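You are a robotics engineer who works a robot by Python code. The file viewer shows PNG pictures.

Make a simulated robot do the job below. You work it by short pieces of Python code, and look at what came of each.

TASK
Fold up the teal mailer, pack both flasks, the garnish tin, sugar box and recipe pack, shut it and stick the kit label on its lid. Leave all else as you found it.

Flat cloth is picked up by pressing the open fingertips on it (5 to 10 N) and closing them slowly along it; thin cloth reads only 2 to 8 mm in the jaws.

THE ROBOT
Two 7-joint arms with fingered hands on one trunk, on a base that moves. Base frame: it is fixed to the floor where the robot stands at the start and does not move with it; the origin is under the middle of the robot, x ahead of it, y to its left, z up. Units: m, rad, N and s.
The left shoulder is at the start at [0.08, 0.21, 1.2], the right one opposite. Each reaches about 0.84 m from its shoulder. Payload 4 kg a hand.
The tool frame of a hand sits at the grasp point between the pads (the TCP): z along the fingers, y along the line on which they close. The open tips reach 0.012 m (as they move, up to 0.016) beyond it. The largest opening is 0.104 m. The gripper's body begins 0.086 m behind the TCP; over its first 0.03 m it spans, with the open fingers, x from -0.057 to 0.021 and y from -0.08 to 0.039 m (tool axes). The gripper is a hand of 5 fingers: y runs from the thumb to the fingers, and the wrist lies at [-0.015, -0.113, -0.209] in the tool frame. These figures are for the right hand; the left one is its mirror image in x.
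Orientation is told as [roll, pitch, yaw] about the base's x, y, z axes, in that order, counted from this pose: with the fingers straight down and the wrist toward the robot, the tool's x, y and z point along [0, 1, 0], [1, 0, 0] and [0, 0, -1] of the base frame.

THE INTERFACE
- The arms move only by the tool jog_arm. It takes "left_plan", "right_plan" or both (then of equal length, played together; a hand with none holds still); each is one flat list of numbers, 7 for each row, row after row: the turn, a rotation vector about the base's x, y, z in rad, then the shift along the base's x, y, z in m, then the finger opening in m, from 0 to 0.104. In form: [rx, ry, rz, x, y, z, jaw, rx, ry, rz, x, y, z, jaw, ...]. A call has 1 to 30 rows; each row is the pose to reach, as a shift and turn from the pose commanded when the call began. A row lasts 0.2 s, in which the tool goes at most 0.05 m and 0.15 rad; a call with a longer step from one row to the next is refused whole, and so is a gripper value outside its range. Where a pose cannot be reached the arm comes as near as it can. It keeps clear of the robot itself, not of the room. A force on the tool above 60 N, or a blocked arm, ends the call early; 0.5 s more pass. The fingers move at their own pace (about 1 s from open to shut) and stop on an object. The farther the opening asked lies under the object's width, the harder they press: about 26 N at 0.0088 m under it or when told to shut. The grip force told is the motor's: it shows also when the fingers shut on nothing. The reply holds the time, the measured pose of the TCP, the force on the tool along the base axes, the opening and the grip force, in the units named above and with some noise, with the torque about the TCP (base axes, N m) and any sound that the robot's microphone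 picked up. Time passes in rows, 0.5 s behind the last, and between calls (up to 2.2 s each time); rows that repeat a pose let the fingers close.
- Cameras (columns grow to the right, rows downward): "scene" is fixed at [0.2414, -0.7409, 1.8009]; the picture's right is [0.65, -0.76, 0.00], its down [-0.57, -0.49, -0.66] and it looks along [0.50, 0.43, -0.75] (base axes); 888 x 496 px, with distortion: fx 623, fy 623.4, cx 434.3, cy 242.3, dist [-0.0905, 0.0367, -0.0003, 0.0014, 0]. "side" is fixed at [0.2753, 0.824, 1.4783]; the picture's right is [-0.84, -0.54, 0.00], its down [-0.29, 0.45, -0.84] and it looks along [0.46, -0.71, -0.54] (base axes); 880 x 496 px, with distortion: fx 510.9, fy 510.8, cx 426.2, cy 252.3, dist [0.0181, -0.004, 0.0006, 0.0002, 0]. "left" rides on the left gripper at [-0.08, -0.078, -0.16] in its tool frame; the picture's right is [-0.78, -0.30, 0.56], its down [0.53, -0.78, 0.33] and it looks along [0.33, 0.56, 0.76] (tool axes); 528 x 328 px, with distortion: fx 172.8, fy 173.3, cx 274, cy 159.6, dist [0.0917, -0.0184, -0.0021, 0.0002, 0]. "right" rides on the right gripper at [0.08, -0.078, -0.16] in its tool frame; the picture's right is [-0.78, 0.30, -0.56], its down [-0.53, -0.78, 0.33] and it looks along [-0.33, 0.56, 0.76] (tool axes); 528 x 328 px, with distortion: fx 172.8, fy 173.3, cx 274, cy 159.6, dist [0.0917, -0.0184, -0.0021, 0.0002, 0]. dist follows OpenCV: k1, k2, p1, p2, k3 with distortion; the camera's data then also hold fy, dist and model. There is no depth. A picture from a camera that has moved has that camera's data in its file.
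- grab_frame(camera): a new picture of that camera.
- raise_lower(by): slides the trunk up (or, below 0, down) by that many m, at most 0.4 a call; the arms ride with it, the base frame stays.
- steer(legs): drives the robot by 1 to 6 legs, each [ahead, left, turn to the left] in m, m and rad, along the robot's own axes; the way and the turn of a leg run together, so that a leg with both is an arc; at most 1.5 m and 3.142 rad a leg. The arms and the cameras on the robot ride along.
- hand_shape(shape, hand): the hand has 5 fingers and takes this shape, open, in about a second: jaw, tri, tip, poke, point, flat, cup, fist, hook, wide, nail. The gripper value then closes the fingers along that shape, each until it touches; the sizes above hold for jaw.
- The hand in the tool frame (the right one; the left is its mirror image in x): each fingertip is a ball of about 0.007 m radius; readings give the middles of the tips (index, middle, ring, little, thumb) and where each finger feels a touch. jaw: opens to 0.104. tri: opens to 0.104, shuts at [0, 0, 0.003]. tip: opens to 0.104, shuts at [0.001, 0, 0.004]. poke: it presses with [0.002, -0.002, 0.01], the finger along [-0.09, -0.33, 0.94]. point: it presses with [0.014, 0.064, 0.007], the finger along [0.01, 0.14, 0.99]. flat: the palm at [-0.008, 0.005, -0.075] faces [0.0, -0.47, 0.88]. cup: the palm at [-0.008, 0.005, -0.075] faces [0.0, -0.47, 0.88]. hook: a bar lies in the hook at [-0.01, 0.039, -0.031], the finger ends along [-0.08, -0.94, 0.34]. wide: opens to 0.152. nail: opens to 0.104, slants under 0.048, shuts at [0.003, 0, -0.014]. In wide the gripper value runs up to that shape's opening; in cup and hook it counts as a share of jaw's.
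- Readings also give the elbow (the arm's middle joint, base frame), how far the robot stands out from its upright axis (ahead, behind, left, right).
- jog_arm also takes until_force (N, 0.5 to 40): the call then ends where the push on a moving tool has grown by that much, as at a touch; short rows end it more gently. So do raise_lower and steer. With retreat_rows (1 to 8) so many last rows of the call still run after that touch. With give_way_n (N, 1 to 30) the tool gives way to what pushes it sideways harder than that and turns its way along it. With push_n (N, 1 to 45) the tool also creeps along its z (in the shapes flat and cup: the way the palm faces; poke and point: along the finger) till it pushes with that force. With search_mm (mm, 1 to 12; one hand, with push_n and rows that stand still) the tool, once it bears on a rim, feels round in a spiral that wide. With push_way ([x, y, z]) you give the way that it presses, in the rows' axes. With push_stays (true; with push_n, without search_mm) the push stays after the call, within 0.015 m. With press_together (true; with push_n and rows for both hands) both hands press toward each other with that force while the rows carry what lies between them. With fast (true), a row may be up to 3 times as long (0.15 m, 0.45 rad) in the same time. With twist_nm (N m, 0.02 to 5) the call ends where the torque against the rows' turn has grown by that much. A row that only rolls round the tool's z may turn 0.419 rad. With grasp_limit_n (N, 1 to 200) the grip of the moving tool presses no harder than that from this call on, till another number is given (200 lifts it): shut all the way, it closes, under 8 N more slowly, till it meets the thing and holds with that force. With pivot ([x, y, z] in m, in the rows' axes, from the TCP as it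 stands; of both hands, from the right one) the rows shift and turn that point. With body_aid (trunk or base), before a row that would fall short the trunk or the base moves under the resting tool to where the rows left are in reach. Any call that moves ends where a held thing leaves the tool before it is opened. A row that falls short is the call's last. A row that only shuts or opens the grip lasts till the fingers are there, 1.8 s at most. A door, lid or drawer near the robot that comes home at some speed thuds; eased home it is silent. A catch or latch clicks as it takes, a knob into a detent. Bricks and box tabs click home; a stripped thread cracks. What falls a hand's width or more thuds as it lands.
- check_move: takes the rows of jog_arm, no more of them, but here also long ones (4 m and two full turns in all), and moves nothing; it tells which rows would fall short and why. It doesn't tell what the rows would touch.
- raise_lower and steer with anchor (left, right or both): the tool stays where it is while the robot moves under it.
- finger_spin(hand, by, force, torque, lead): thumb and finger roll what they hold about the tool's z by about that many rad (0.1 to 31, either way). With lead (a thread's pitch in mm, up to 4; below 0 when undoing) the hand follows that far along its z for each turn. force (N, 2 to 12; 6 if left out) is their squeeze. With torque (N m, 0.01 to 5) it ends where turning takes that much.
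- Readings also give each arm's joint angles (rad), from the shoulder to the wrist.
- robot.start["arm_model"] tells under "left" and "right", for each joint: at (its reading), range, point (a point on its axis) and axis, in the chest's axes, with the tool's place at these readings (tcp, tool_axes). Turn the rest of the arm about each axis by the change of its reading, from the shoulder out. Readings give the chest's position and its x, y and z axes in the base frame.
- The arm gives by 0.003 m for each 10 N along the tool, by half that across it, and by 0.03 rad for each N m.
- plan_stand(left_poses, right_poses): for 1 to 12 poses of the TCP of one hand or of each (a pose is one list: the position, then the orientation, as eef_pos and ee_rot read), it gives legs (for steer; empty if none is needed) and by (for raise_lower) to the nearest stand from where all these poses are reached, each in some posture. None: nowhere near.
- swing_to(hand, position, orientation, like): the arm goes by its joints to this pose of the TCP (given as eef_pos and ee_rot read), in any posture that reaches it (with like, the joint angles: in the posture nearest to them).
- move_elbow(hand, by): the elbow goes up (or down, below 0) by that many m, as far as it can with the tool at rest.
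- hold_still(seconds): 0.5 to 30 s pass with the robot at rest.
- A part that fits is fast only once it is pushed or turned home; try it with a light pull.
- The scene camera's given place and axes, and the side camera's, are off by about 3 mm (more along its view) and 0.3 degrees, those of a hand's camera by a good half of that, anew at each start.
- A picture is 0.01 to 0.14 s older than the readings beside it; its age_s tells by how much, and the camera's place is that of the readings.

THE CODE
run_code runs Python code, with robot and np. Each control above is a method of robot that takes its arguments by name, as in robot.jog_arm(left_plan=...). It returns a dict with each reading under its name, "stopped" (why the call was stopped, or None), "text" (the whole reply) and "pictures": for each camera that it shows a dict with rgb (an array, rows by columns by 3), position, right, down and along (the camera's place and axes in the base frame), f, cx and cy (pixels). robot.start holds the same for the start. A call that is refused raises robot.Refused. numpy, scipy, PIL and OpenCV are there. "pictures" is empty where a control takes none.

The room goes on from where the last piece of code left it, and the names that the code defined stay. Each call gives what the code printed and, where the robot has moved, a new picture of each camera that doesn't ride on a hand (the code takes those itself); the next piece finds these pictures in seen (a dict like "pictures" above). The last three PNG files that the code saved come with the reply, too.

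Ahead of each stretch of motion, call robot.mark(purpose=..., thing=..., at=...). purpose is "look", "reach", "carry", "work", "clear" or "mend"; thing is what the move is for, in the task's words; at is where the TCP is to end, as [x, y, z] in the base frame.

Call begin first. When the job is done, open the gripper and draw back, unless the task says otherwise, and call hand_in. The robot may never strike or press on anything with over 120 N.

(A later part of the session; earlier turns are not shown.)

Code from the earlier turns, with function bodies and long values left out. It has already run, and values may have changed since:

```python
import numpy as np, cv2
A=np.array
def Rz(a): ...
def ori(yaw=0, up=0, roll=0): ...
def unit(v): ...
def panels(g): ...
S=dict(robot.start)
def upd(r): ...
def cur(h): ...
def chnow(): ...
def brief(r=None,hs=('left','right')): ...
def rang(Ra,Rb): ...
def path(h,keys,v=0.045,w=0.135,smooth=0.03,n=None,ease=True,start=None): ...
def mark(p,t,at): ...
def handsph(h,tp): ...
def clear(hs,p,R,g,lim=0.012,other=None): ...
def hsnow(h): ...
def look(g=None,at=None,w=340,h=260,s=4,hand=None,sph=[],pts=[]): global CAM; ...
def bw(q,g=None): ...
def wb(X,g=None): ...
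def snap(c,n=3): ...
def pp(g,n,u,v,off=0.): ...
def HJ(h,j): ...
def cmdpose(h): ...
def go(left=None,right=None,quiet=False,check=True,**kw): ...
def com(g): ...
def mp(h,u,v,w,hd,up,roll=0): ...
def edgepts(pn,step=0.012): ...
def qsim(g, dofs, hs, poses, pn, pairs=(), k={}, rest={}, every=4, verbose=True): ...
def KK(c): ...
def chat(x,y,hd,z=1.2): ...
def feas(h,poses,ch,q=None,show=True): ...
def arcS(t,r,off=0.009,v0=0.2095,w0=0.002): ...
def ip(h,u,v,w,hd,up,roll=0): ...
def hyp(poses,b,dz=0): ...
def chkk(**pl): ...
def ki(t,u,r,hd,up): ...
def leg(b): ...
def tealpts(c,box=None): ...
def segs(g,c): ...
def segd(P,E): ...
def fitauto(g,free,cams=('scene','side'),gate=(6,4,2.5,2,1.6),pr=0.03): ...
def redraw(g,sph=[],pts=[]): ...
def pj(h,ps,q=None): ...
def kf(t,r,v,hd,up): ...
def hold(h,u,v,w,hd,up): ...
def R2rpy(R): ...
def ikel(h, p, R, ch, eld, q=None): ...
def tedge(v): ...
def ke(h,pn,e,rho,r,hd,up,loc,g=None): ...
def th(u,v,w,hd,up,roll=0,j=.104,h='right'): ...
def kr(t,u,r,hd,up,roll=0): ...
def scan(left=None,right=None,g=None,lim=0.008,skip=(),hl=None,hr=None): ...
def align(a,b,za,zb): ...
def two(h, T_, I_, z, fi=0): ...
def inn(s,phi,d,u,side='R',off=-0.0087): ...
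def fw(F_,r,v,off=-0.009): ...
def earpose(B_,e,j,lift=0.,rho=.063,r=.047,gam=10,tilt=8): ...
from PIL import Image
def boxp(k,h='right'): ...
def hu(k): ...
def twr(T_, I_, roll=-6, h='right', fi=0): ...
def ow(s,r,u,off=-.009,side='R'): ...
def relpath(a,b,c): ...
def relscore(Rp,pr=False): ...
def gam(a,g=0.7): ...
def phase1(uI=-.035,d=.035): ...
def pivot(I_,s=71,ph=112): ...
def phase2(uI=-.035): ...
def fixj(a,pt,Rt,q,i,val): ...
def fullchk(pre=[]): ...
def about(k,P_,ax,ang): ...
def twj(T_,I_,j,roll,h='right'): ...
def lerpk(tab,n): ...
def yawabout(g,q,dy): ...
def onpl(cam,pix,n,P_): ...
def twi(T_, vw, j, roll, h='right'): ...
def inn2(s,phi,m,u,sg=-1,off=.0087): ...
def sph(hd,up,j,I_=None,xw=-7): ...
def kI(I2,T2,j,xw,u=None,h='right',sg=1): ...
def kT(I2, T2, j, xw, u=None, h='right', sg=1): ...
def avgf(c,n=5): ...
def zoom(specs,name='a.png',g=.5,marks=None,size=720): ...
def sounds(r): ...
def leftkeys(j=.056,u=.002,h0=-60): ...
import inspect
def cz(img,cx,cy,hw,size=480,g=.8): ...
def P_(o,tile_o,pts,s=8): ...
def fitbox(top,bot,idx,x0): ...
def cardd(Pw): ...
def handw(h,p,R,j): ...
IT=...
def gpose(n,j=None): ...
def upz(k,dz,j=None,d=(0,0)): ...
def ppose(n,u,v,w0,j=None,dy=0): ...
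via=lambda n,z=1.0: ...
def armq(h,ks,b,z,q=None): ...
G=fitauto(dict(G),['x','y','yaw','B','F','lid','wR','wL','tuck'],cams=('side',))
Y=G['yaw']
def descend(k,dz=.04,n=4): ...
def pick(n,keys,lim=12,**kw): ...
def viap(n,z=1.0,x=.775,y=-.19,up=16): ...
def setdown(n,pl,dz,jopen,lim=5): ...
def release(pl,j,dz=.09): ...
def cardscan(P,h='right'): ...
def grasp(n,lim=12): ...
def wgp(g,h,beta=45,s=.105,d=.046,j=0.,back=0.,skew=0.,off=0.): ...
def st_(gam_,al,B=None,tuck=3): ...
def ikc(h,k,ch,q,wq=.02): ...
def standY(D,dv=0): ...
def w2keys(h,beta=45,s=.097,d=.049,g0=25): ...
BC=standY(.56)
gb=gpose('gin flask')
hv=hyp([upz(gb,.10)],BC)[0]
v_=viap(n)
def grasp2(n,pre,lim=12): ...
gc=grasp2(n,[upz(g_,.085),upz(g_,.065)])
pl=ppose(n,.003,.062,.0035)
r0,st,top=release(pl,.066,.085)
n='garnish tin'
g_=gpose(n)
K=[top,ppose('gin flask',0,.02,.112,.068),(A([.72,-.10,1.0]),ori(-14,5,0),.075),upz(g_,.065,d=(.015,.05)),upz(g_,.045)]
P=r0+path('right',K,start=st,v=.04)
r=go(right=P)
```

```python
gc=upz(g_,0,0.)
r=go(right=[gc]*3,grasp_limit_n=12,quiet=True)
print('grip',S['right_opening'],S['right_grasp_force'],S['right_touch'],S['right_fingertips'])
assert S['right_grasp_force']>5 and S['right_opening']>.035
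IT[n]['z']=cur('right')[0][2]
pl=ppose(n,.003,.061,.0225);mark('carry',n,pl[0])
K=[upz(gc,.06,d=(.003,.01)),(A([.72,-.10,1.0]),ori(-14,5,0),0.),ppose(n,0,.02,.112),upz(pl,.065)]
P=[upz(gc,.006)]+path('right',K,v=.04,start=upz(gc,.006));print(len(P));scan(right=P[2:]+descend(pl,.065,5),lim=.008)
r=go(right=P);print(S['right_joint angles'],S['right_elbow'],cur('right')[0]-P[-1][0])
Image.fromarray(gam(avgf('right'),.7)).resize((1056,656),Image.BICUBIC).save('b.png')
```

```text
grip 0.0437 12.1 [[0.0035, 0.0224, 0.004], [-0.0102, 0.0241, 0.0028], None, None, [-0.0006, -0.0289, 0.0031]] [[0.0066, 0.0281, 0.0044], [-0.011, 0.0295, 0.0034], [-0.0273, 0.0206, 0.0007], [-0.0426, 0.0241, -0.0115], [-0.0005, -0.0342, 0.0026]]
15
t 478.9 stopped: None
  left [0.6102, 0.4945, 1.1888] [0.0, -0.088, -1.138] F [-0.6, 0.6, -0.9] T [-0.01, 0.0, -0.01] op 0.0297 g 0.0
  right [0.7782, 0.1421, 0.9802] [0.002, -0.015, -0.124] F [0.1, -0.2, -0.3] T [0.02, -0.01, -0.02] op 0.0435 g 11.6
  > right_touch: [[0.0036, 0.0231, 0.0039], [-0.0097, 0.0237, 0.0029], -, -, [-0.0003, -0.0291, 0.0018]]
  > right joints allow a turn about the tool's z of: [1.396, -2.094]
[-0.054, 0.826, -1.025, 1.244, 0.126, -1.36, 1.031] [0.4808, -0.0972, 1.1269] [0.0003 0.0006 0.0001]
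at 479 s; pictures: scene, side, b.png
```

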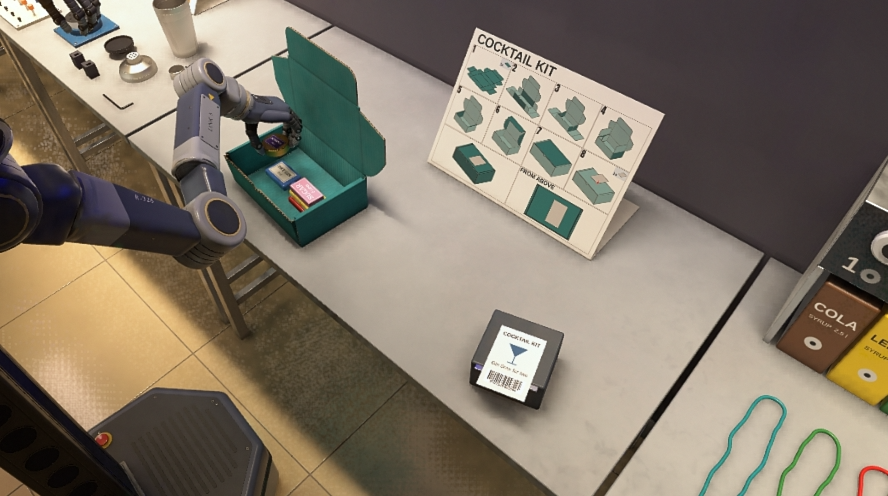

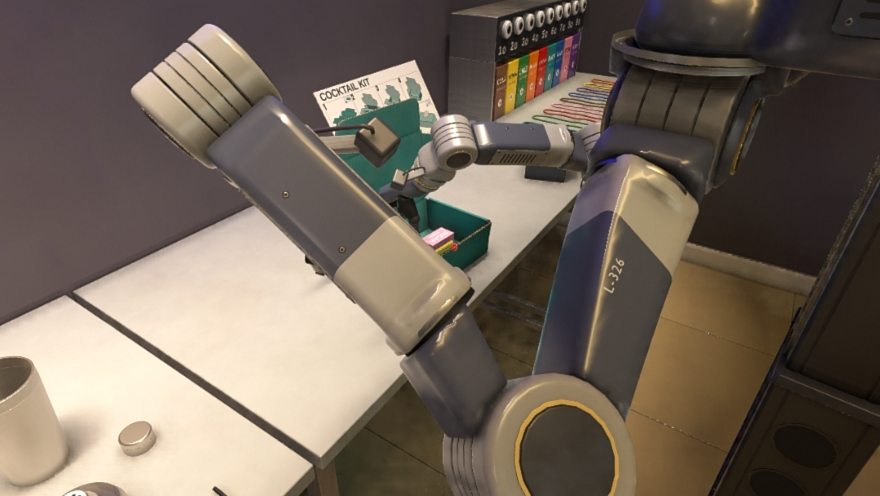

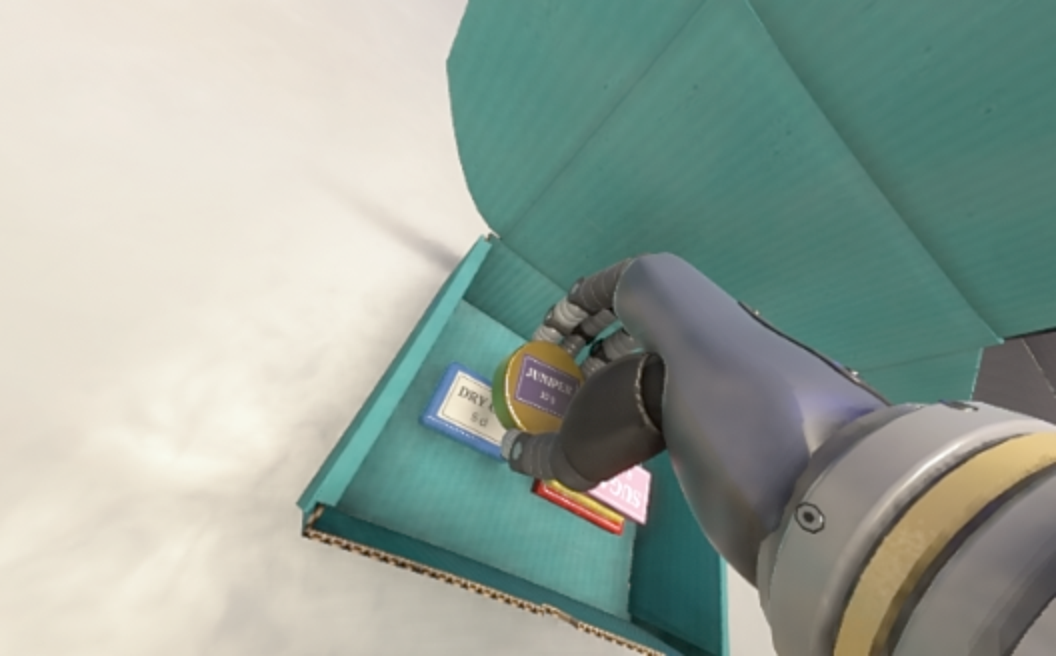

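```python
r=setdown(n,pl,.065,.07)
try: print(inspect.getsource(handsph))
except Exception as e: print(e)
Q,nm=HJ('right',.08)
print([(n_,np.round(q,3).tolist()) for q,n_ in zip(Q,nm) if n_.startswith(('idx','th'))])
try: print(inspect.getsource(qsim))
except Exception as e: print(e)
for c in ('scene','side'): CAM[c]=snap(c)
G=fitauto(dict(G),['x','y','yaw','B','F','lid','wR','wL','tuck'],cams=('scene','side'));Y=G['yaw']
```

```text
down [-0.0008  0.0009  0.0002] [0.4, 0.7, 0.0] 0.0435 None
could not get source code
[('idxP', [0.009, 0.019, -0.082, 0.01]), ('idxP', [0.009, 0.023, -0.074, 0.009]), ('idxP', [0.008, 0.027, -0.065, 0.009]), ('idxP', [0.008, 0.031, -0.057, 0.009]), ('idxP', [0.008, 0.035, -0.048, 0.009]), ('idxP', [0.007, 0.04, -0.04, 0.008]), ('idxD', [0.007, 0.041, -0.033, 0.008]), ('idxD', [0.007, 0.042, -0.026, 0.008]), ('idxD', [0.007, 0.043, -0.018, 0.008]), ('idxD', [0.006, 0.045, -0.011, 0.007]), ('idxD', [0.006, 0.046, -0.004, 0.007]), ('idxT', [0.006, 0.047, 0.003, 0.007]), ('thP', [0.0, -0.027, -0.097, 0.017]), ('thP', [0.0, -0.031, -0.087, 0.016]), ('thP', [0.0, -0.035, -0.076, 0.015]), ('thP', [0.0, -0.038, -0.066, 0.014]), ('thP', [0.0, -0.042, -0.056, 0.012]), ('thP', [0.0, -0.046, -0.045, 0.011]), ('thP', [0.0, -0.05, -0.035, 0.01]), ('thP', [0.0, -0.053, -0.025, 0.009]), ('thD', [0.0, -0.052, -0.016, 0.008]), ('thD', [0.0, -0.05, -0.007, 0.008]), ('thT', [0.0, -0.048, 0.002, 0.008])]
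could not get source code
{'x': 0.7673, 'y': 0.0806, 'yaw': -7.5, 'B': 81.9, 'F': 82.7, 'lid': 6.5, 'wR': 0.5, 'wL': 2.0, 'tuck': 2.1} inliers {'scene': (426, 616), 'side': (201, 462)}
at 480 s; pictures: scene, side
```

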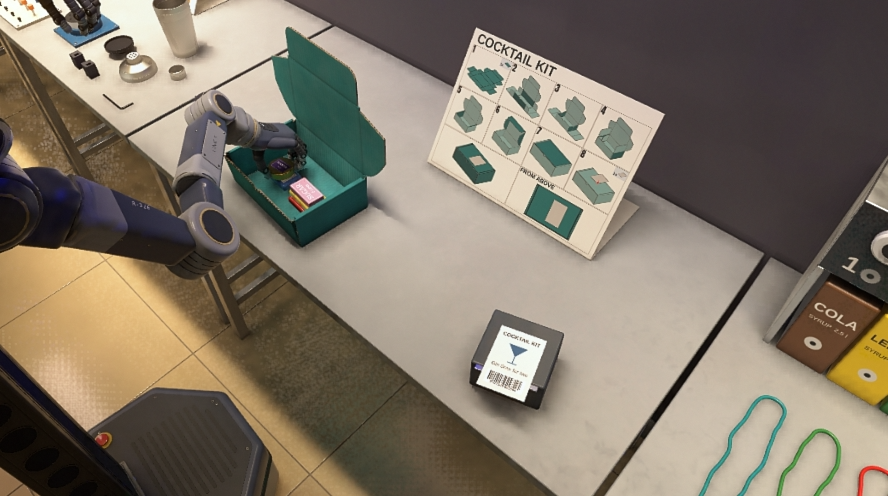

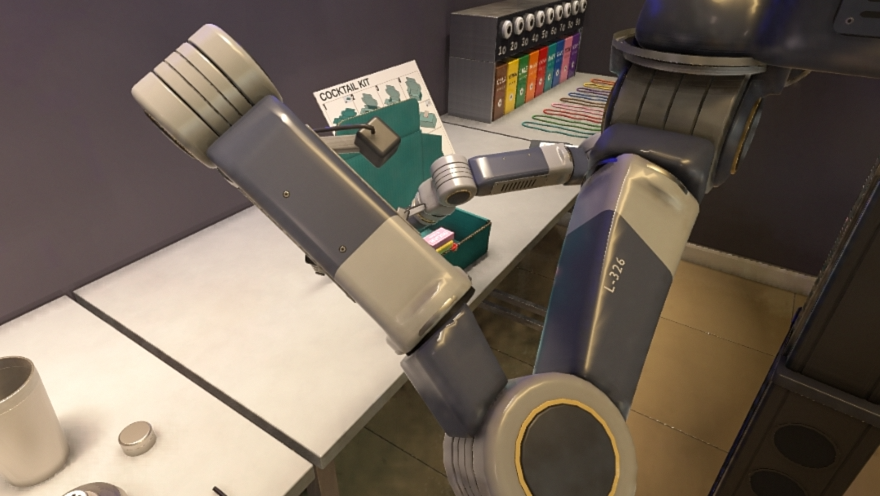

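```python
G0=dict(G,tuck=2,wL=0,wR=0)
al0=180-G['B']-G['lid']
def st_(gam_,al,B=None,tuck=2):
    B=B if B is not None else np.interp(al,[45,75,al0],[89,87,G['B']])
    return dict(G0,wL=gam_,wR=gam_,B=B,lid=180-al-B,tuck=tuck)
JC_=.07
def shaft(h,j=JC_):
    Q,nm=HJ(h,j);Q=A(Q);i=[k for k,n_ in enumerate(nm) if n_=='idxT'][0];tip=Q[i,:3];ax=unit(tip-Q[i-4,:3]);return tip,ax
def clap(h,gm,al,psi,up=56,se=.112,L=.025,out=0.,g=None):
    sg=1 if h=='left' else -1;nm='wL' if h=='left' else 'wR';g=g or st_(gm,al)
    R=ori(Y-sg*psi,up);tip,ax=shaft(h);a=R@ax;M=panels(g)[nm][0][:3,:3]
    es=M[:,0];ed=sg*M[:,1];no=-M[:,2]
    ah=a-es*(a@es);Lh=np.linalg.norm(ah)*L;ah=unit(ah);E=pp(g,nm,.1585+se,sg*(.1165+.0695),-.0025)
    if ah@no>0:   # shaft on the tip edge
        nn=np.cross(es,ah);nn*=np.sign(nn@(ed+no));c=E+nn*(.0075+out)+a*L
    else: c=E-ed*Lh+es*(a@es)*L+no*(.0073+out)
    return (c-R@tip,R,JC_)
def cl_state(gm): return np.interp(gm,[0,4,20,100],[al0,al0-8,al0-6,al0-6]),np.interp(gm,[0,10,50],[52,52,30])
GM=[0,2,4,10,17,25,33,41,49,57,65,73,81,88,94,100]
CL={h:[clap(h,gm,*cl_state(gm)) for gm in GM] for h in ('left','right')}
for gm,kl,kr in zip(GM,CL['left'],CL['right']):
    g=st_(gm,cl_state(gm)[0]);print(gm,wb(kr[0]+kr[1]@shaft('right')[0]).round(4),wb(kl[0]+kl[1]@shaft('left')[0]).round(4),clear(HJ('right',JC_),kr[0],kr[1],g,.012))
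def offk(k,h,du,dv,dw=0): return (k[0]+Rz(Y)@A([du,dv*(1 if h=='left' else -1),dw]),k[1],k[2])
pre={h:offk(CL[h][0],h,.008,.010) for h in CL}
pl2=upz(pl,-.0012)
r0,st,top=release(pl2,.07,.075)
KR=[top,(bw([-.01,0,.125]),ori(Y+10,15),.07),offk((CL['right'][0][0],ori(Y+40,45),JC_),'right',-.075,.03,0),offk(CL['right'][0],'right',-.005,.04),pre['right']]
KLp=[offk(CL['left'][0],'left',-.005,.05,.01),pre['left']]
PR=r0+path('right',KR,start=st,v=.04,w=.12);PL=path('left',KLp,n=len(PR));print(len(PR))
scan(left=PL,right=PR,g=st_(0,al0),lim=.01)
print(chkk(left=PL[::2]+CL['left'],right=PR[::2]+CL['right']))
for h,P in (('left',PL),('right',PR)):
    q=A(S[h+'_joint angles']);ch=chnow()
    for i,k in enumerate(P+CL[h]):
        q,e,el=ikc(h,k,ch,q)
        if i%5==4: print(h,i,q.round(2).tolist(),round(e,4),el.round(2))
```

```text
0 [ 0.1167 -0.1745  0.1761] [0.1167 0.1745 0.1761] wR-idxD:0
2 [ 0.105  -0.1744  0.1767] [0.105  0.1744 0.1767] wR-idxD:0
4 [ 0.0932 -0.1742  0.1765] [0.0932 0.1742 0.1765] wR-idxD:1
10 [ 0.0877 -0.1736  0.1758] [0.0877 0.1736 0.1758] wR-idxD:1
17 [ 0.0822 -0.1733  0.1753] [0.0822 0.1733 0.1753] wR-idxD:1
25 [ 0.0747 -0.1718  0.1747] [0.0747 0.1718 0.1747] wR-idxD:1
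33 [ 0.0666 -0.1691  0.174 ] [0.0666 0.1691 0.174 ] wR-idxD:1
41 [ 0.0592 -0.1652  0.1733] [0.0592 0.1652 0.1733] wR-idxD:1
49 [ 0.0524 -0.1603  0.1727] [0.0524 0.1603 0.1727] wR-idxD:1
57 [ 0.0463 -0.153   0.1723] [0.0463 0.153  0.1723] wR-idxD:1
65 [ 0.0415 -0.1461  0.1719] [0.0415 0.1461 0.1719] wR-idxT:1
73 [ 0.0377 -0.1402  0.1716] [0.0377 0.1402 0.1716] wR-idxT:1
81 [ 0.0349 -0.1338  0.1714] [0.0349 0.1338 0.1714] wR-idxT:1
88 [ 0.0331 -0.128   0.1713] [0.0331 0.128  0.1713] wR-idxT:1
94 [ 0.0322 -0.1229  0.1712] [0.0322 0.1229 0.1712] wR-idxT:1
100 [ 0.0318 -0.1176  0.1712] [0.0318 0.1176 0.1712] wR-idxT:1
17
every row is in reach
left 4 [1.44, 0.95, -1.01, 1.55, -1.36, 1.52, 2.11] 0.0 [0.36 0.59 1.16]
left 9 [1.15, 0.8, -0.95, 1.2, -1.26, 1.28, 1.79] 0.0 [0.41 0.54 1.12]
left 14 [0.65, 0.85, -0.7, 0.51, -0.9, 1.26, 1.25] 0.0 [0.5  0.48 1.13]
left 19 [0.67, 0.71, -0.72, 0.71, -0.94, 1.15, 1.27] 0.0 [0.47 0.46 1.1 ]
left 24 [0.9, 0.31, -0.77, 1.25, -1.19, 0.8, 1.39] 0.0 [0.37 0.42 1.05]
left 29 [0.94, 0.11, -0.79, 1.43, -1.34, 0.69, 1.41] 0.0 [0.32 0.38 1.04]
right 4 [-0.02, 0.82, -1.04, 1.26, 0.12, -1.33, 1.02] 0.0 [ 0.48 -0.1   1.13]
right 9 [1.06, 0.66, -1.6, 1.7, 0.3, -0.56, 0.44] 0.0 [ 0.32 -0.24  1.11]
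right 14 [0.93, 1.17, -2.04, 0.83, 0.46, 0.96, 0.83] 0.0 [ 0.39 -0.31  1.24]
right 19 [0.8, 1.12, -2.0, 0.69, 0.48, 1.09, 0.82] 0.0 [ 0.42 -0.29  1.22]
right 24 [1.16, 0.95, -1.94, 1.24, 0.54, 0.6, 0.44] 0.0 [ 0.32 -0.3   1.17]
right 29 [1.31, 0.77, -1.92, 1.43, 0.52, 0.41, 0.23] 0.0 [ 0.28 -0.27  1.13]
at 480 s; pictures: scene, side
```

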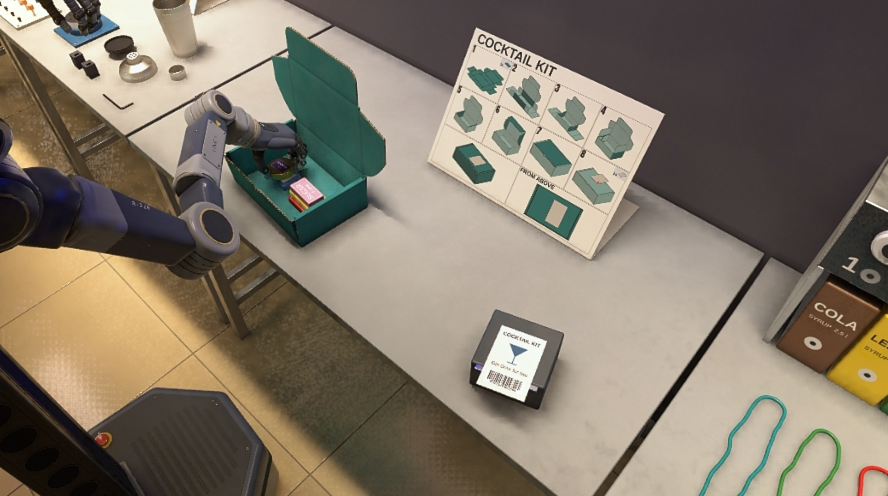

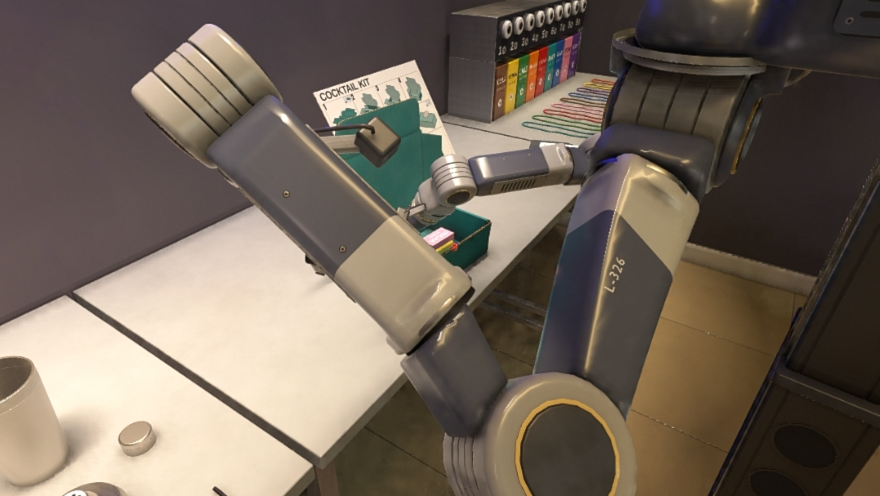

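```python
DZ=.11
outp={h:offk(CL[h][0],h,.002,.035) for h in CL}
KR=[top,(bw([-.01,0,.16]),ori(Y+10,14),.07),upz(offk((CL['right'][0][0],ori(Y+42,42),JC_),'right',-.075,.025,0),DZ-.02),upz(outp['right'],DZ)]
KLp=[upz(outp['left'],DZ)]
PR=r0+path('right',KR,start=st,v=.04,w=.12);PL=path('left',KLp,n=len(PR));print(len(PR))
scan(left=PL,right=PR,g=st_(0,al0),lim=.012)
LOW={h:[clap(h,100,al,30,up=np.interp(al,[36,86],[60,56])) for al in (78,70,62,54,46,40,36)] for h in CL}
t=chkk(left=PL[::2]+[upz(k,DZ) for k in CL['left'][::2]+LOW['left']],right=PR[::2]+[upz(k,DZ) for k in CL['right'][::2]+LOW['right']]);print(t)
for al,k in zip((78,70,62,54,46,40,36),LOW['right']): print(al,wb(k[0]+k[1]@shaft('right')[0]).round(4),clear(HJ('right',JC_),k[0],k[1],st_(100,al),.02))
if 'every row' in t:
    mark('reach','mailer lid wings',pre['right'][0])
    r=go(left=PL,right=PR);assert not r['stopped']
    r=upd(robot.raise_lower(by=-DZ));brief(r)
    print(S['left_joint angles'],S['right_joint angles'],S['left_elbow'],S['right_elbow'])
    for c in ('scene','side'): CAM[c]=snap(c)
    G=fitauto(dict(G),['x','y','yaw','B','F','lid','wR','wL','tuck'],cams=('scene','side'))
    zoom([('scene',bw([0,0,.1]),110),('side',bw([0,0,.1]),110)])
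```

```text
17
every row is in reach
78 [ 0.0156 -0.1174  0.1607] eFR-thT:16 wR-idxT:1 sR-thT:13 bR-thT:13 iR-thT:19
70 [ 0.002  -0.1171  0.1478] eFR-thT:10 wR-idxT:1 sR-thT:9 bR-thT:9 iR-thT:16
62 [-0.0085 -0.1167  0.1335] eFR-thT:10 wR-idxT:1 sR-thT:8 bR-thT:14 iR-thT:15
54 [-0.0168 -0.1164  0.1181] eFR-thT:10 wR-idxT:1 sR-thT:7 iR-thT:14
46 [-0.0226 -0.1162  0.1022] eFR-thT:9 wR-idxT:1 sR-thT:7 bR-midT:15 iR-thT:14
40 [-0.0248 -0.116   0.0902] bot-thT:14 F-thD:18 eFR-thT:9 wR-idxT:1 sR-midT:4 bR-midT:4 iR-idxT:5 table-thT:11
36 [-0.0255 -0.1159  0.0823] bot-thT:8 F-thD:17 eFR-midT:2 wR-idxT:1 sR-midT:-4 bR-midT:-4 iR-idxT:-2 table-thT:3
t 484.9 stopped: None
  left [0.9051, 0.2959, 1.1331] [-0.006, -0.979, -1.029] F [-0.4, 0.1, 1.0] T [0.01, -0.03, -0.04] op 0.0702 g 0.0
  right [0.8438, -0.1662, 1.1331] [0.009, -0.98, 0.764] F [0.7, -0.3, -0.1] T [0.02, 0.02, 0.03] op 0.0701 g 0.1
  > left joints allow a turn about the tool's z of: [0.698, -0.698]
  > right joints allow a turn about the tool's z of: [0.873, -0.873]
t 486.8 stopped: None
  left [0.9043, 0.2968, 1.0253] [-0.005, -0.979, -1.03] F [-0.2, 0.2, 0.2] T [-0.03, 0.01, -0.02] op 0.0702 g 0.1
  right [0.8432, -0.1676, 1.0238] [0.009, -0.98, 0.764] F [0.0, -0.3, -0.9] T [-0.01, 0.03, 0.0] op 0.0701 g 0.1
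[0.742, 0.873, -0.719, 0.857, -0.986, 1.131, 1.562] [0.822, 0.92, -0.901, 0.855, 2.321, -1.087, -1.625] [0.4939, 0.4924, 1.0265] [0.3936, -0.2586, 1.0399]
{'x': 0.767, 'y': 0.0796, 'yaw': -7.3, 'B': 82.1, 'F': 82.5, 'lid': 6.5, 'wR': 0.5, 'wL': 2.1, 'tuck': 1.2} inliers {'scene': (426, 541), 'side': (420, 522)}
scene origin 180 47 scale 3.272727272727273
side origin 309 111 scale 3.272727272727273
at 487 s; pictures: scene, side, a.png
```

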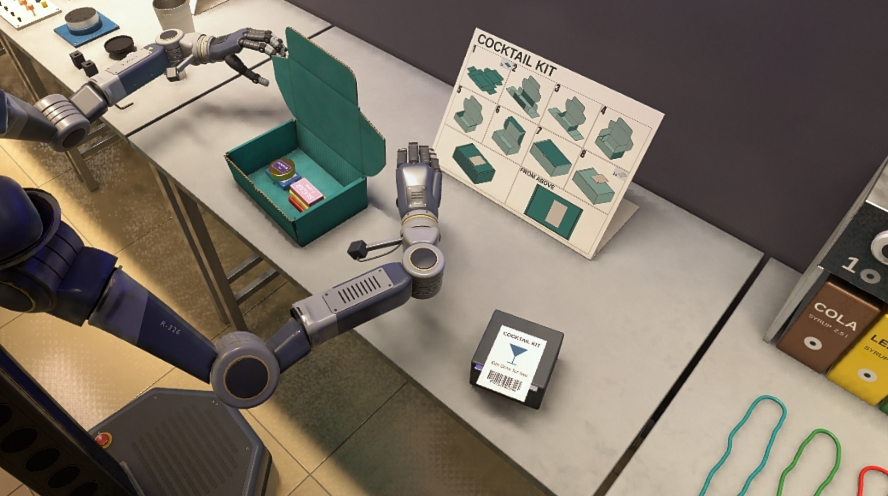

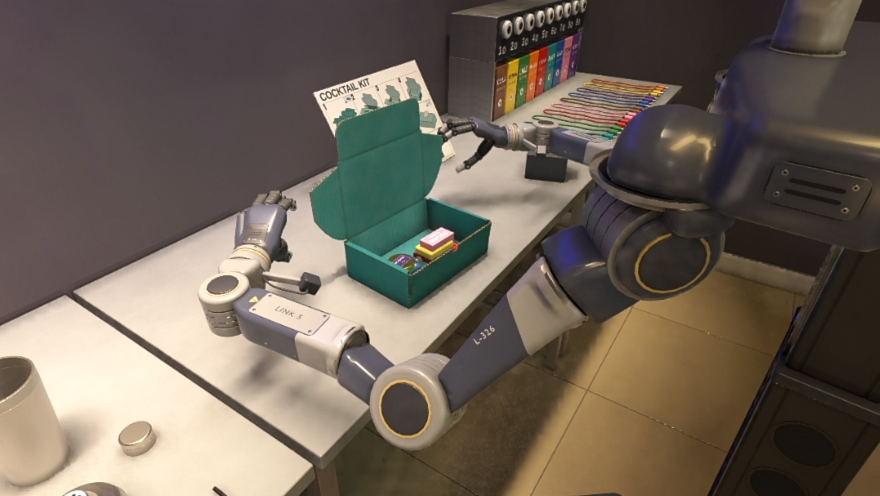

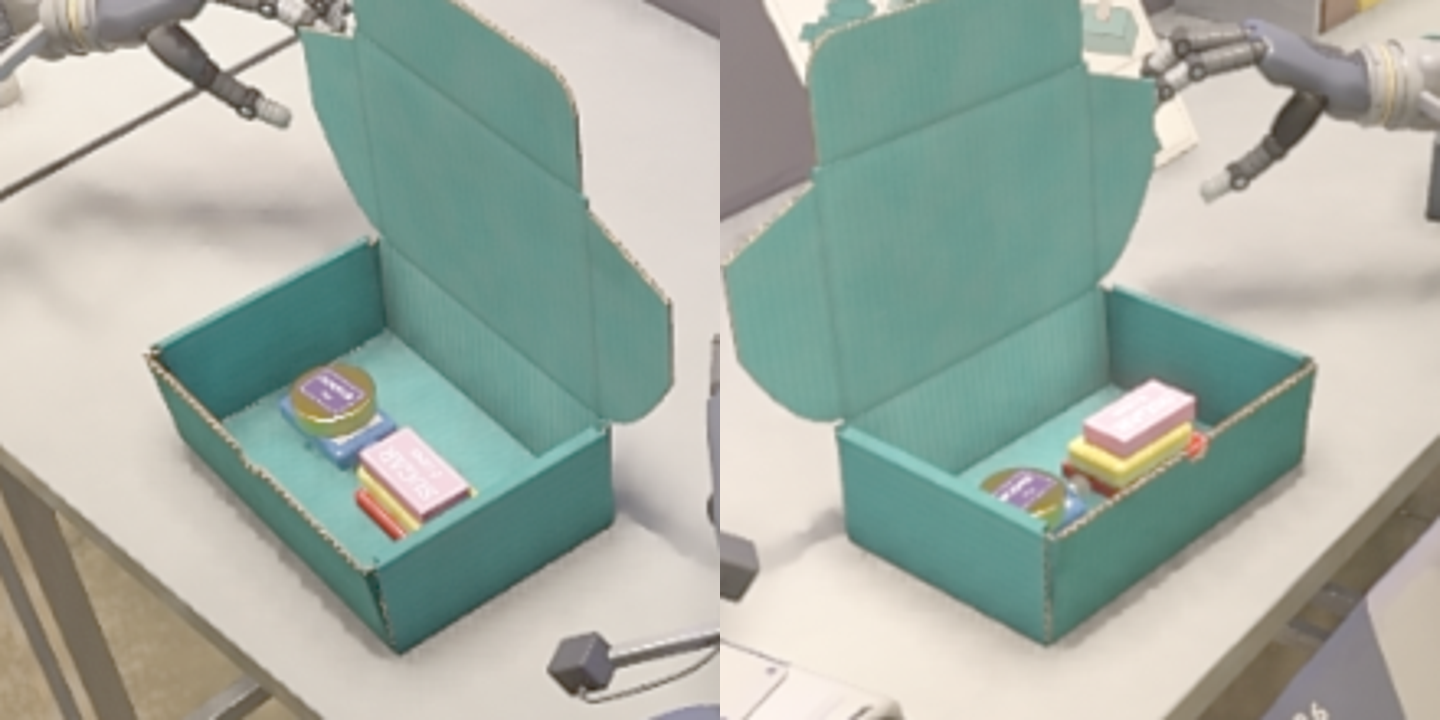

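```python
Y=G['yaw'];G0=dict(G,tuck=2,wL=0,wR=0);al0=180-G['B']-G['lid']
for c in ('left','right'): CAM[c]=snap(c)
def wmarks(g,h):
    sg=1 if h=='left' else -1;nm='wL' if h=='left' else 'wR'
    return [('',pp(g,nm,.1585+s,sg*(.1165+d))) for s,d in ((.0025,0),(.0095,.0215),(.0295,.0425),(.0695,.0695),(.1285,.0695),(.1525,0))]
def fmarks(h):
    Q,nm=hsnow(h);p,R=cur(h);return [('',p+R@A(q[:3])) for q,n_ in zip(Q,nm) if n_.startswith('idx')]
mk=wmarks(G,'left')+wmarks(G,'right')+fmarks('left')+fmarks('right')
zoom([('left',bw([.09,.17,.16]),90),('right',bw([.09,-.17,.16]),90),('side',bw([.1,.19,.15]),50),('side',bw([.1,-.19,.16]),40)],marks=mk)
```

```text
left origin 223 59 scale 4.0
right origin 145 58 scale 4.0
side origin 259 169 scale 7.2
side origin 400 113 scale 9.0
at 487 s; pictures: a.png
```

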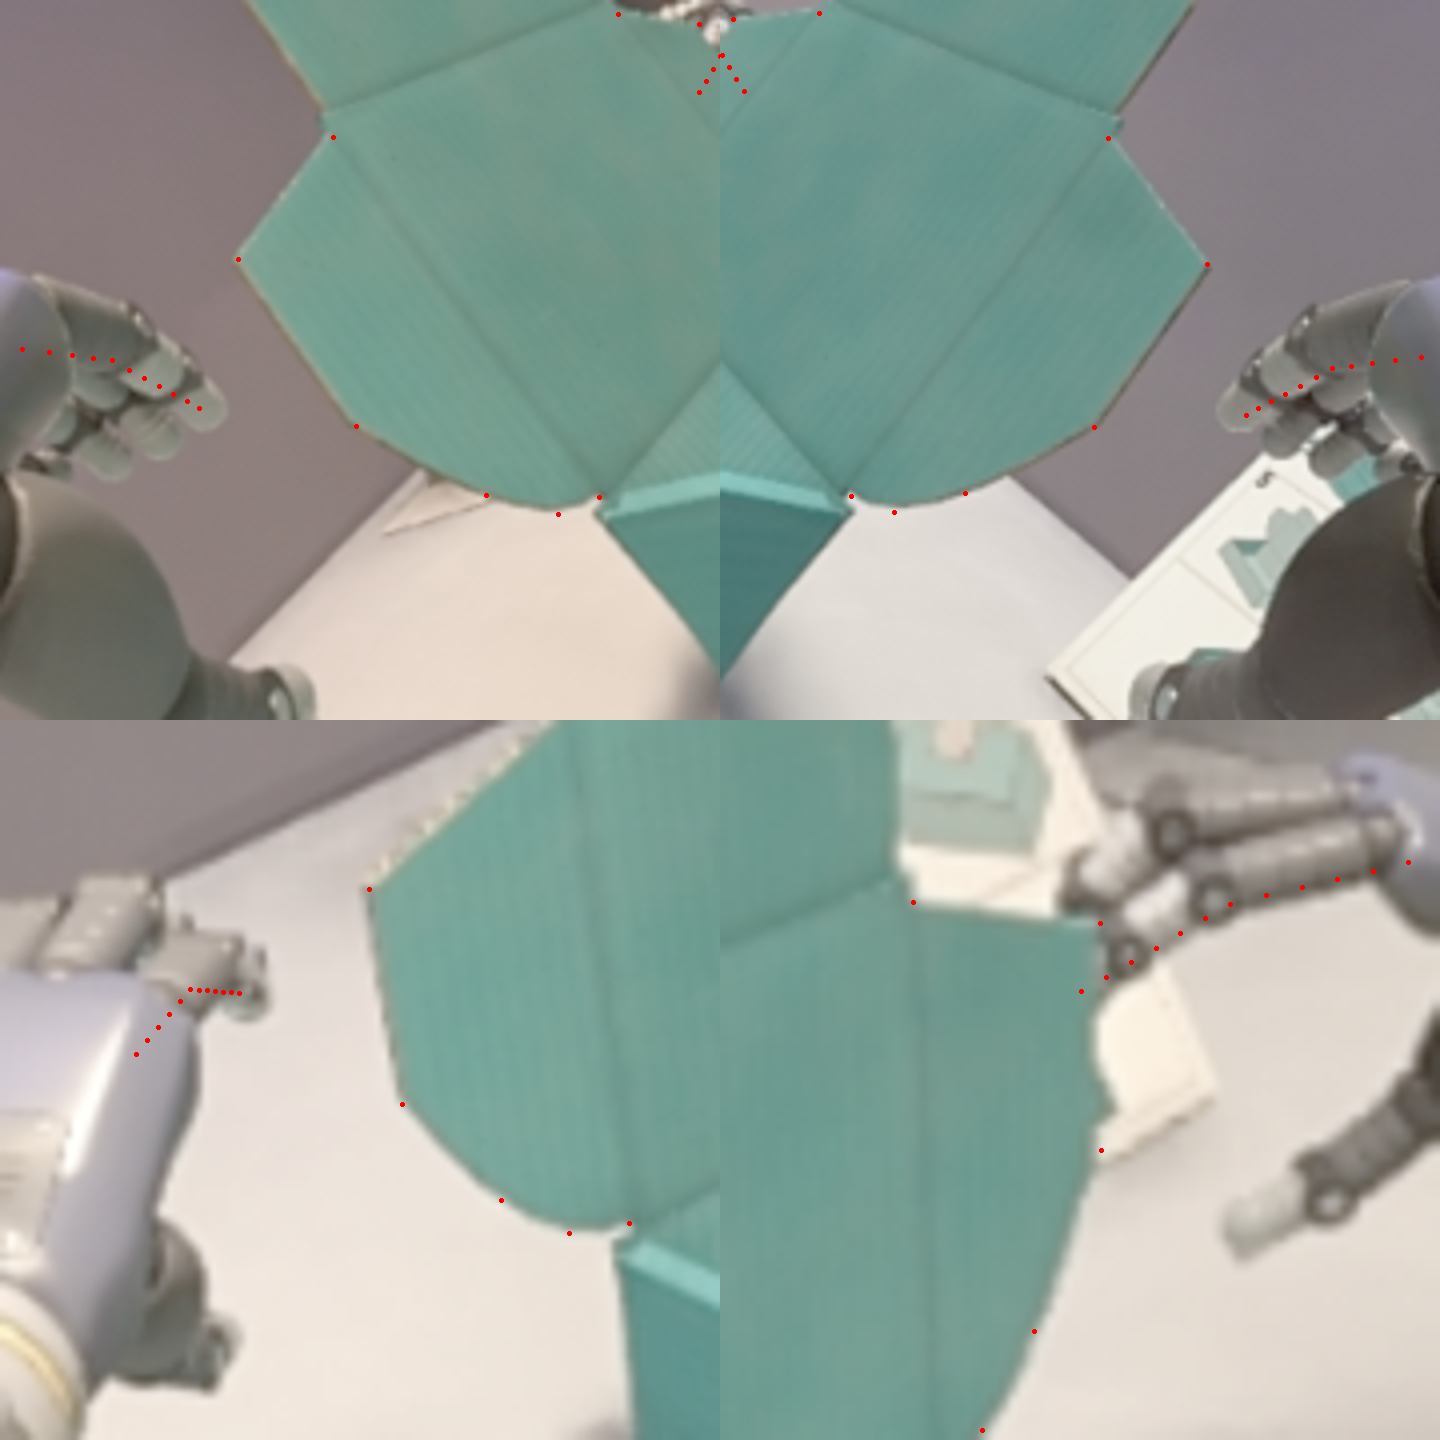

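```python
def cl_state(gm): return np.interp(gm,[0,4,20,100],[al0,al0-8,al0-6,al0-6]),np.interp(gm,[0,10,45,60,100],[52,52,35,35,42])
GM=[0,2,4,10,17,25,33,41,49,57,65,73,81,88,94,99]
CL={h:[clap(h,gm,*cl_state(gm),up=63,se=.114,L=.026) for gm in GM] for h in ('left','right')}
pre={h:offk(CL[h][0],h,.005,.008) for h in CL}
AP={h:path(h,[offk(CL[h][0],h,.005,.02),pre[h]],n=4) for h in CL}
scan(left=AP['left'],right=AP['right'],g=G,lim=.006)
for gm,kr in zip(GM,CL['right']): print(gm,wb(kr[0]+kr[1]@shaft('right')[0]).round(4),clear(HJ('right',JC_),kr[0],kr[1],st_(gm,cl_state(gm)[0]),.012))
mark('work','mailer lid wings',CL['right'][-1][0])
r=go(left=AP['left']+CL['left'][:8],right=AP['right']+CL['right'][:8])
for c in ('scene','side','left','right'): CAM[c]=snap(c)
G1=fitauto(dict(st_(41,al0-6),B=84,lid=10),['x','y','yaw','B','lid','wR','wL'],cams=('scene','side'),gate=(10,6,4,2.5,1.6))
mk=wmarks(G1,'left')+wmarks(G1,'right')
zoom([('left',bw([.06,.16,.16]),90),('right',bw([.06,-.16,.16]),90),('scene',bw([0,0,.13]),110),('side',bw([0,0,.13]),110)],marks=mk)
```

```text
0 [ 0.1176 -0.1727  0.1804] wR-idxD:0
2 [ 0.1057 -0.1726  0.181 ] wR-idxD:0
4 [ 0.0938 -0.1724  0.1807] wR-idxD:0
10 [ 0.0884 -0.1718  0.1801] wR-idxD:1
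17 [ 0.0829 -0.1715  0.1795] wR-idxD:1
25 [ 0.0754 -0.1698  0.1789] wR-idxD:1
33 [ 0.0675 -0.167   0.1782] wR-idxD:1
41 [ 0.0601 -0.1631  0.1775] wR-idxD:1
49 [ 0.0532 -0.1573  0.1769] wR-idxD:1
57 [ 0.0472 -0.15    0.1764] wR-idxD:1
65 [ 0.0428 -0.145   0.1761] wR-idxT:1
73 [ 0.0393 -0.1395  0.1758] wR-idxT:1
81 [ 0.0365 -0.1334  0.1756] wR-idxT:1
88 [ 0.0348 -0.1279  0.1755] wR-idxT:1
94 [ 0.0338 -0.123   0.1755] wR-idxT:1
99 [ 0.0335 -0.1189  0.1755] wR-idxT:1
t 489.8 stopped: None
  left [0.8351, 0.2551, 1.0228] [-0.021, -1.106, -0.753] F [-0.5, 5.6, 2.0] T [-0.29, 0.05, -0.08] op 0.0706 g 0.1
  right [0.7878, -0.1071, 1.025] [0.015, -1.105, 0.497] F [-1.3, -6.5, 1.4] T [0.33, -0.05, 0.1] op 0.0701 g 0.1
  > left_touch: [[-0.0146, 0.0468, -0.0347], -, -, -, -]
  > right_touch: [[0.0135, 0.047, -0.0353], -, -, -, -]
  > left joints allow a turn about the tool's z of: [4.363, -0.524]
  > right joints allow a turn about the tool's z of: [0.524, -2.443]
{'x': 0.7506, 'y': 0.0826, 'yaw': -7.5, 'B': 83.8, 'lid': 10.9, 'wR': 32.6, 'wL': 33.6} inliers {'scene': (352, 505), 'side': (383, 513)}
left origin 194 81 scale 4.0
right origin 174 81 scale 4.0
scene origin 178 35 scale 3.272727272727273
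side origin 309 98 scale 3.272727272727273
at 490 s; pictures: scene, side, a.png
```

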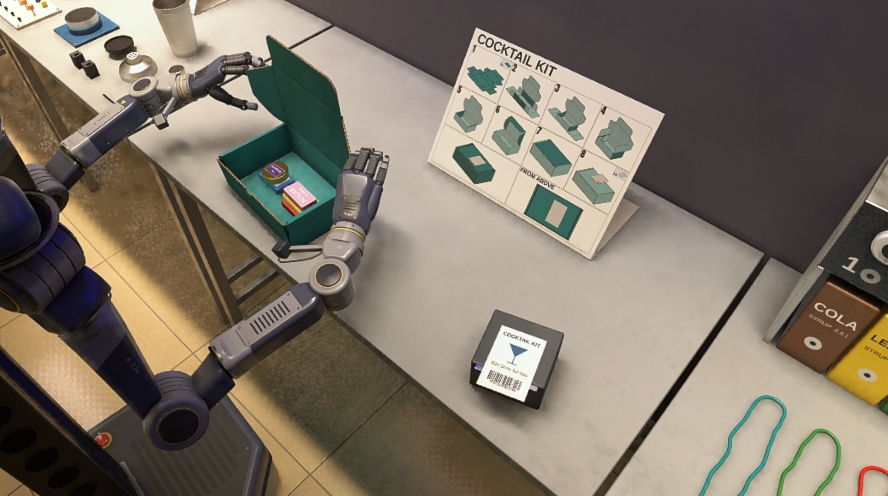

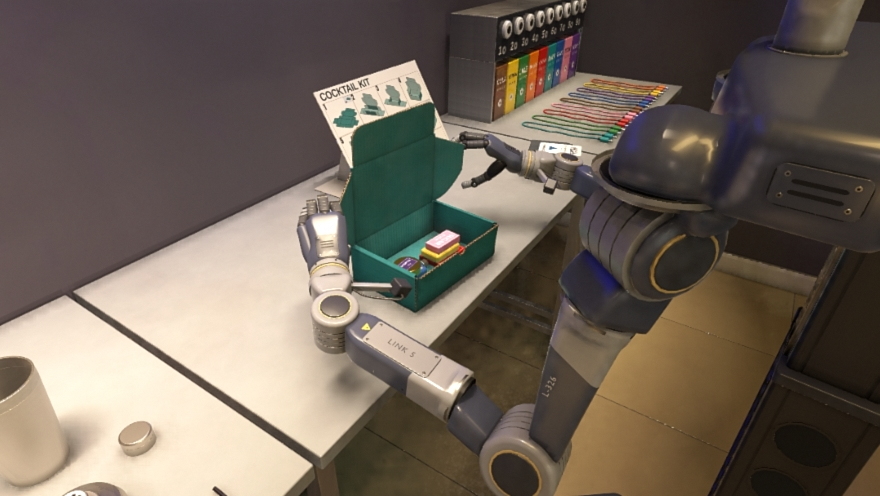

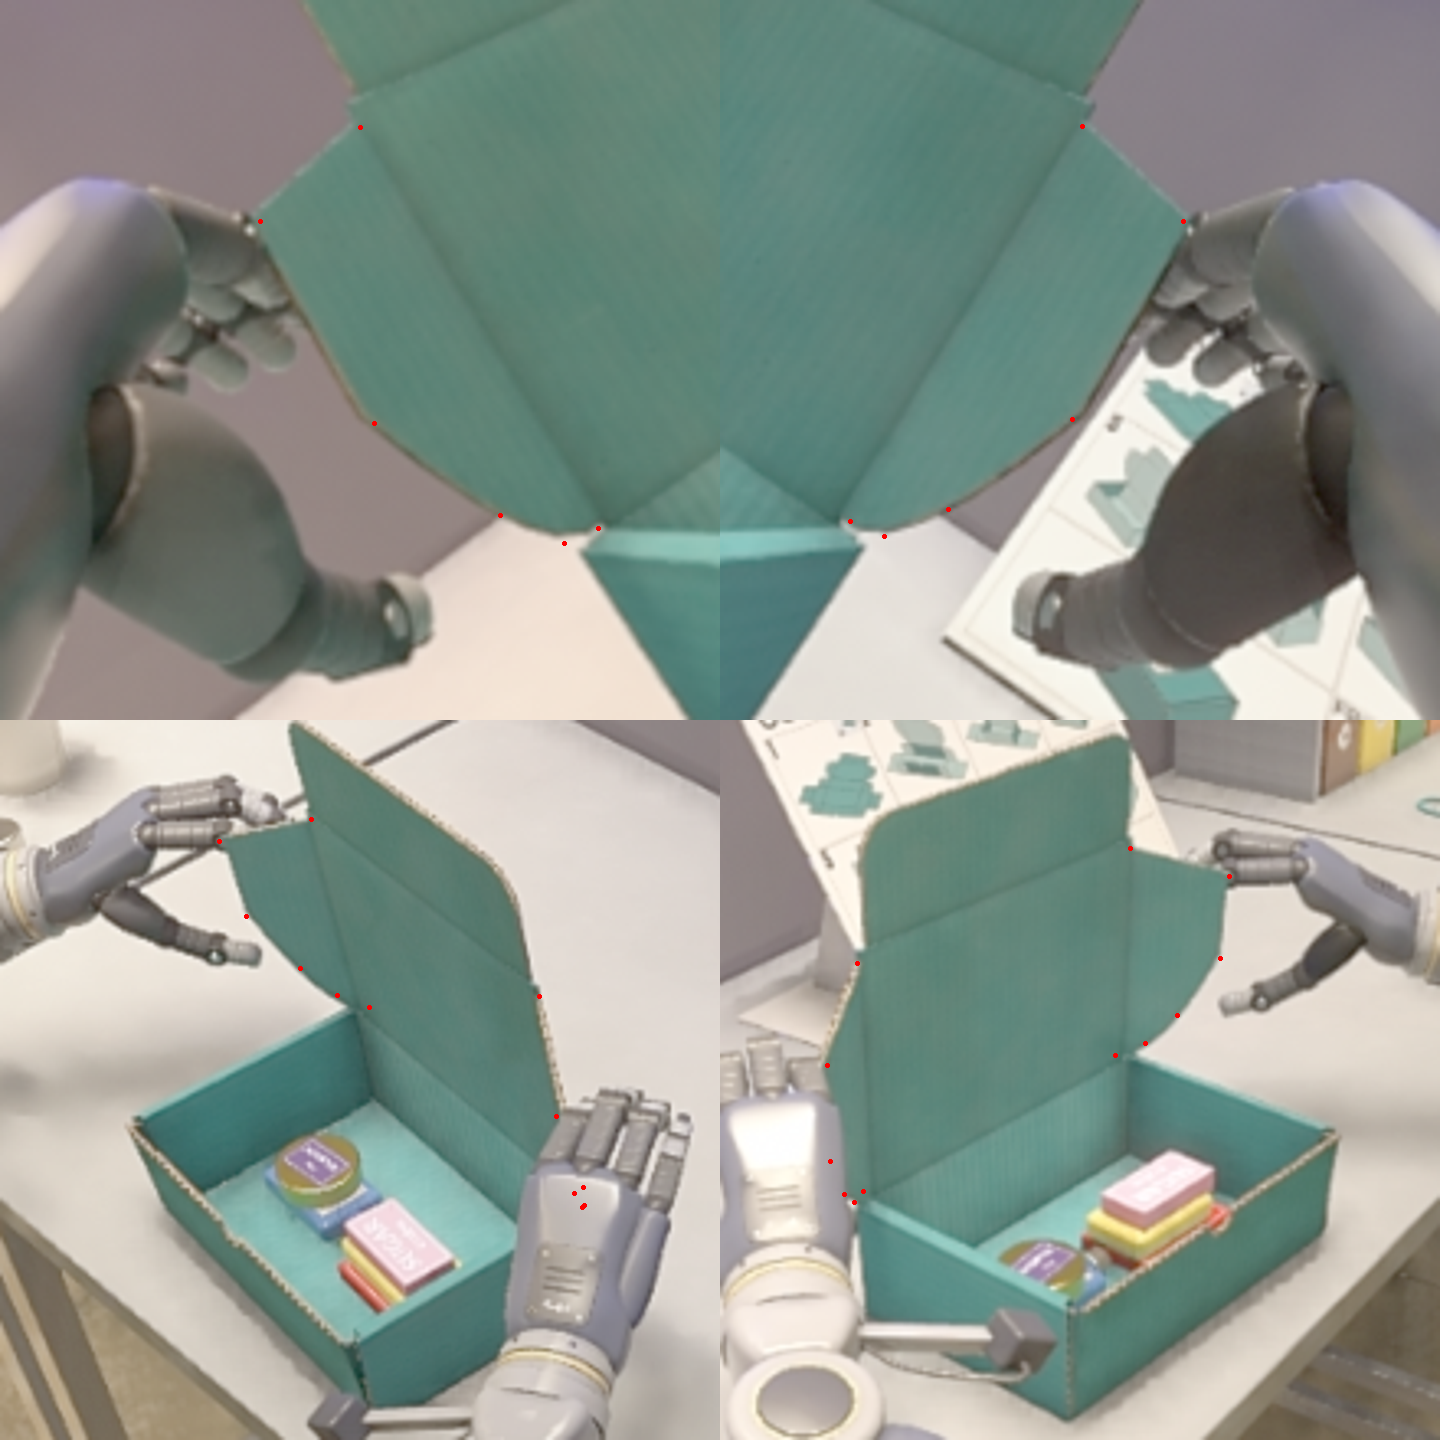

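```python
G=dict(G1);Y=G['yaw'];G0=dict(G,tuck=2,wL=0,wR=0);B1=G['B'];al1=180-G['B']-G['lid'];print(al1)
def stx(gm,al,B=None):
    B=B1 if B is None else B
    return dict(G0,wL=gm,wR=gm,B=B,lid=180-al-B)
def clp(h,gm,al,psi,comp):
    k=clap(h,gm,al,psi,up=63,se=.118,L=.038,g=stx(gm,al));return offk(k,h,0,-comp)
res_={}
for h in ('left','right'):
    k=clp(h,33,al1,37,.0055);res_[h]=cmdpose(h)[0]-k[0];print(h,(Rz(-Y)@res_[h]).round(4),rang(k[1],cmdpose(h)[1]) if callable(rang) else '')
GM=[39,46,53,60,67,74,81,87,92,97]
C2={h:[(lambda k:(k[0]+res_[h]*np.interp(gm,[33,97],[1,.5])*A([1,1,0])+res_[h]*A([0,0,1]),k[1],k[2]))(clp(h,gm,al1,np.interp(gm,[33,50,65,97],[37,34,35,42]),np.interp(gm,[33,60,97],[.0055,.008,.009]))) for gm in GM] for h in ('left','right')}
print(wb(cur('right')[0]+cur('right')[1]@A(S['right_fingertips'][0])).round(4),S['right_fingertips'],S['left_fingertips'])
for gm,kl,kr in zip(GM,C2['left'],C2['right']): print(gm,wb(kl[0]+kl[1]@shaft('left')[0]).round(4),wb(kr[0]+kr[1]@shaft('right')[0]).round(4),clear(HJ('right',JC_),kr[0],kr[1],stx(gm,al1),.012))
```

```text
85.2134305745497
left [-0.0003  0.006  -0.0003] 0.007602605118683122
right [-0.0001 -0.007   0.002 ] 0.007799507053265776
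[ 0.0765 -0.1653  0.1792] [[0.0057, 0.0419, 0.0043], [-0.0113, 0.0416, 0.0039], [-0.0272, 0.0434, 0.0004], [-0.0428, 0.044, -0.0133], [-0.0005, -0.0423, 0.0026]] [[-0.0059, 0.0445, 0.0047], [0.0114, 0.0424, 0.0033], [0.0281, 0.0427, 0.0], [0.0422, 0.042, -0.0124], [0.0006, -0.0427, 0.003]]
39 [0.0702 0.1585 0.1763] [ 0.0704 -0.1595  0.1786] wR-idxD:1
46 [0.0641 0.1528 0.1757] [ 0.0642 -0.1537  0.178 ] wR-idxD:0
53 [0.0585 0.1458 0.1752] [ 0.0586 -0.1467  0.1776] wR-idxD:-1
60 [0.0541 0.1397 0.1749] [ 0.0543 -0.1405  0.1772] wR-idxT:-1
67 [0.0511 0.1358 0.1747] [ 0.0513 -0.1365  0.177 ] wR-idxT:-1
74 [0.0486 0.1315 0.1745] [ 0.0487 -0.1322  0.1768] wR-idxT:-2
81 [0.0465 0.127  0.1744] [ 0.0466 -0.1276  0.1767] wR-idxT:-3
87 [0.0451 0.1229 0.1743] [ 0.0452 -0.1235  0.1766] wR-idxT:-3
92 [0.0443 0.1194 0.1742] [ 0.0444 -0.1199  0.1766] wR-idxT:-4
97 [0.0437 0.1159 0.1742] [ 0.0438 -0.1163  0.1765] wR-idxT:-4
at 490 s; pictures: none, as the robot has not moved
```

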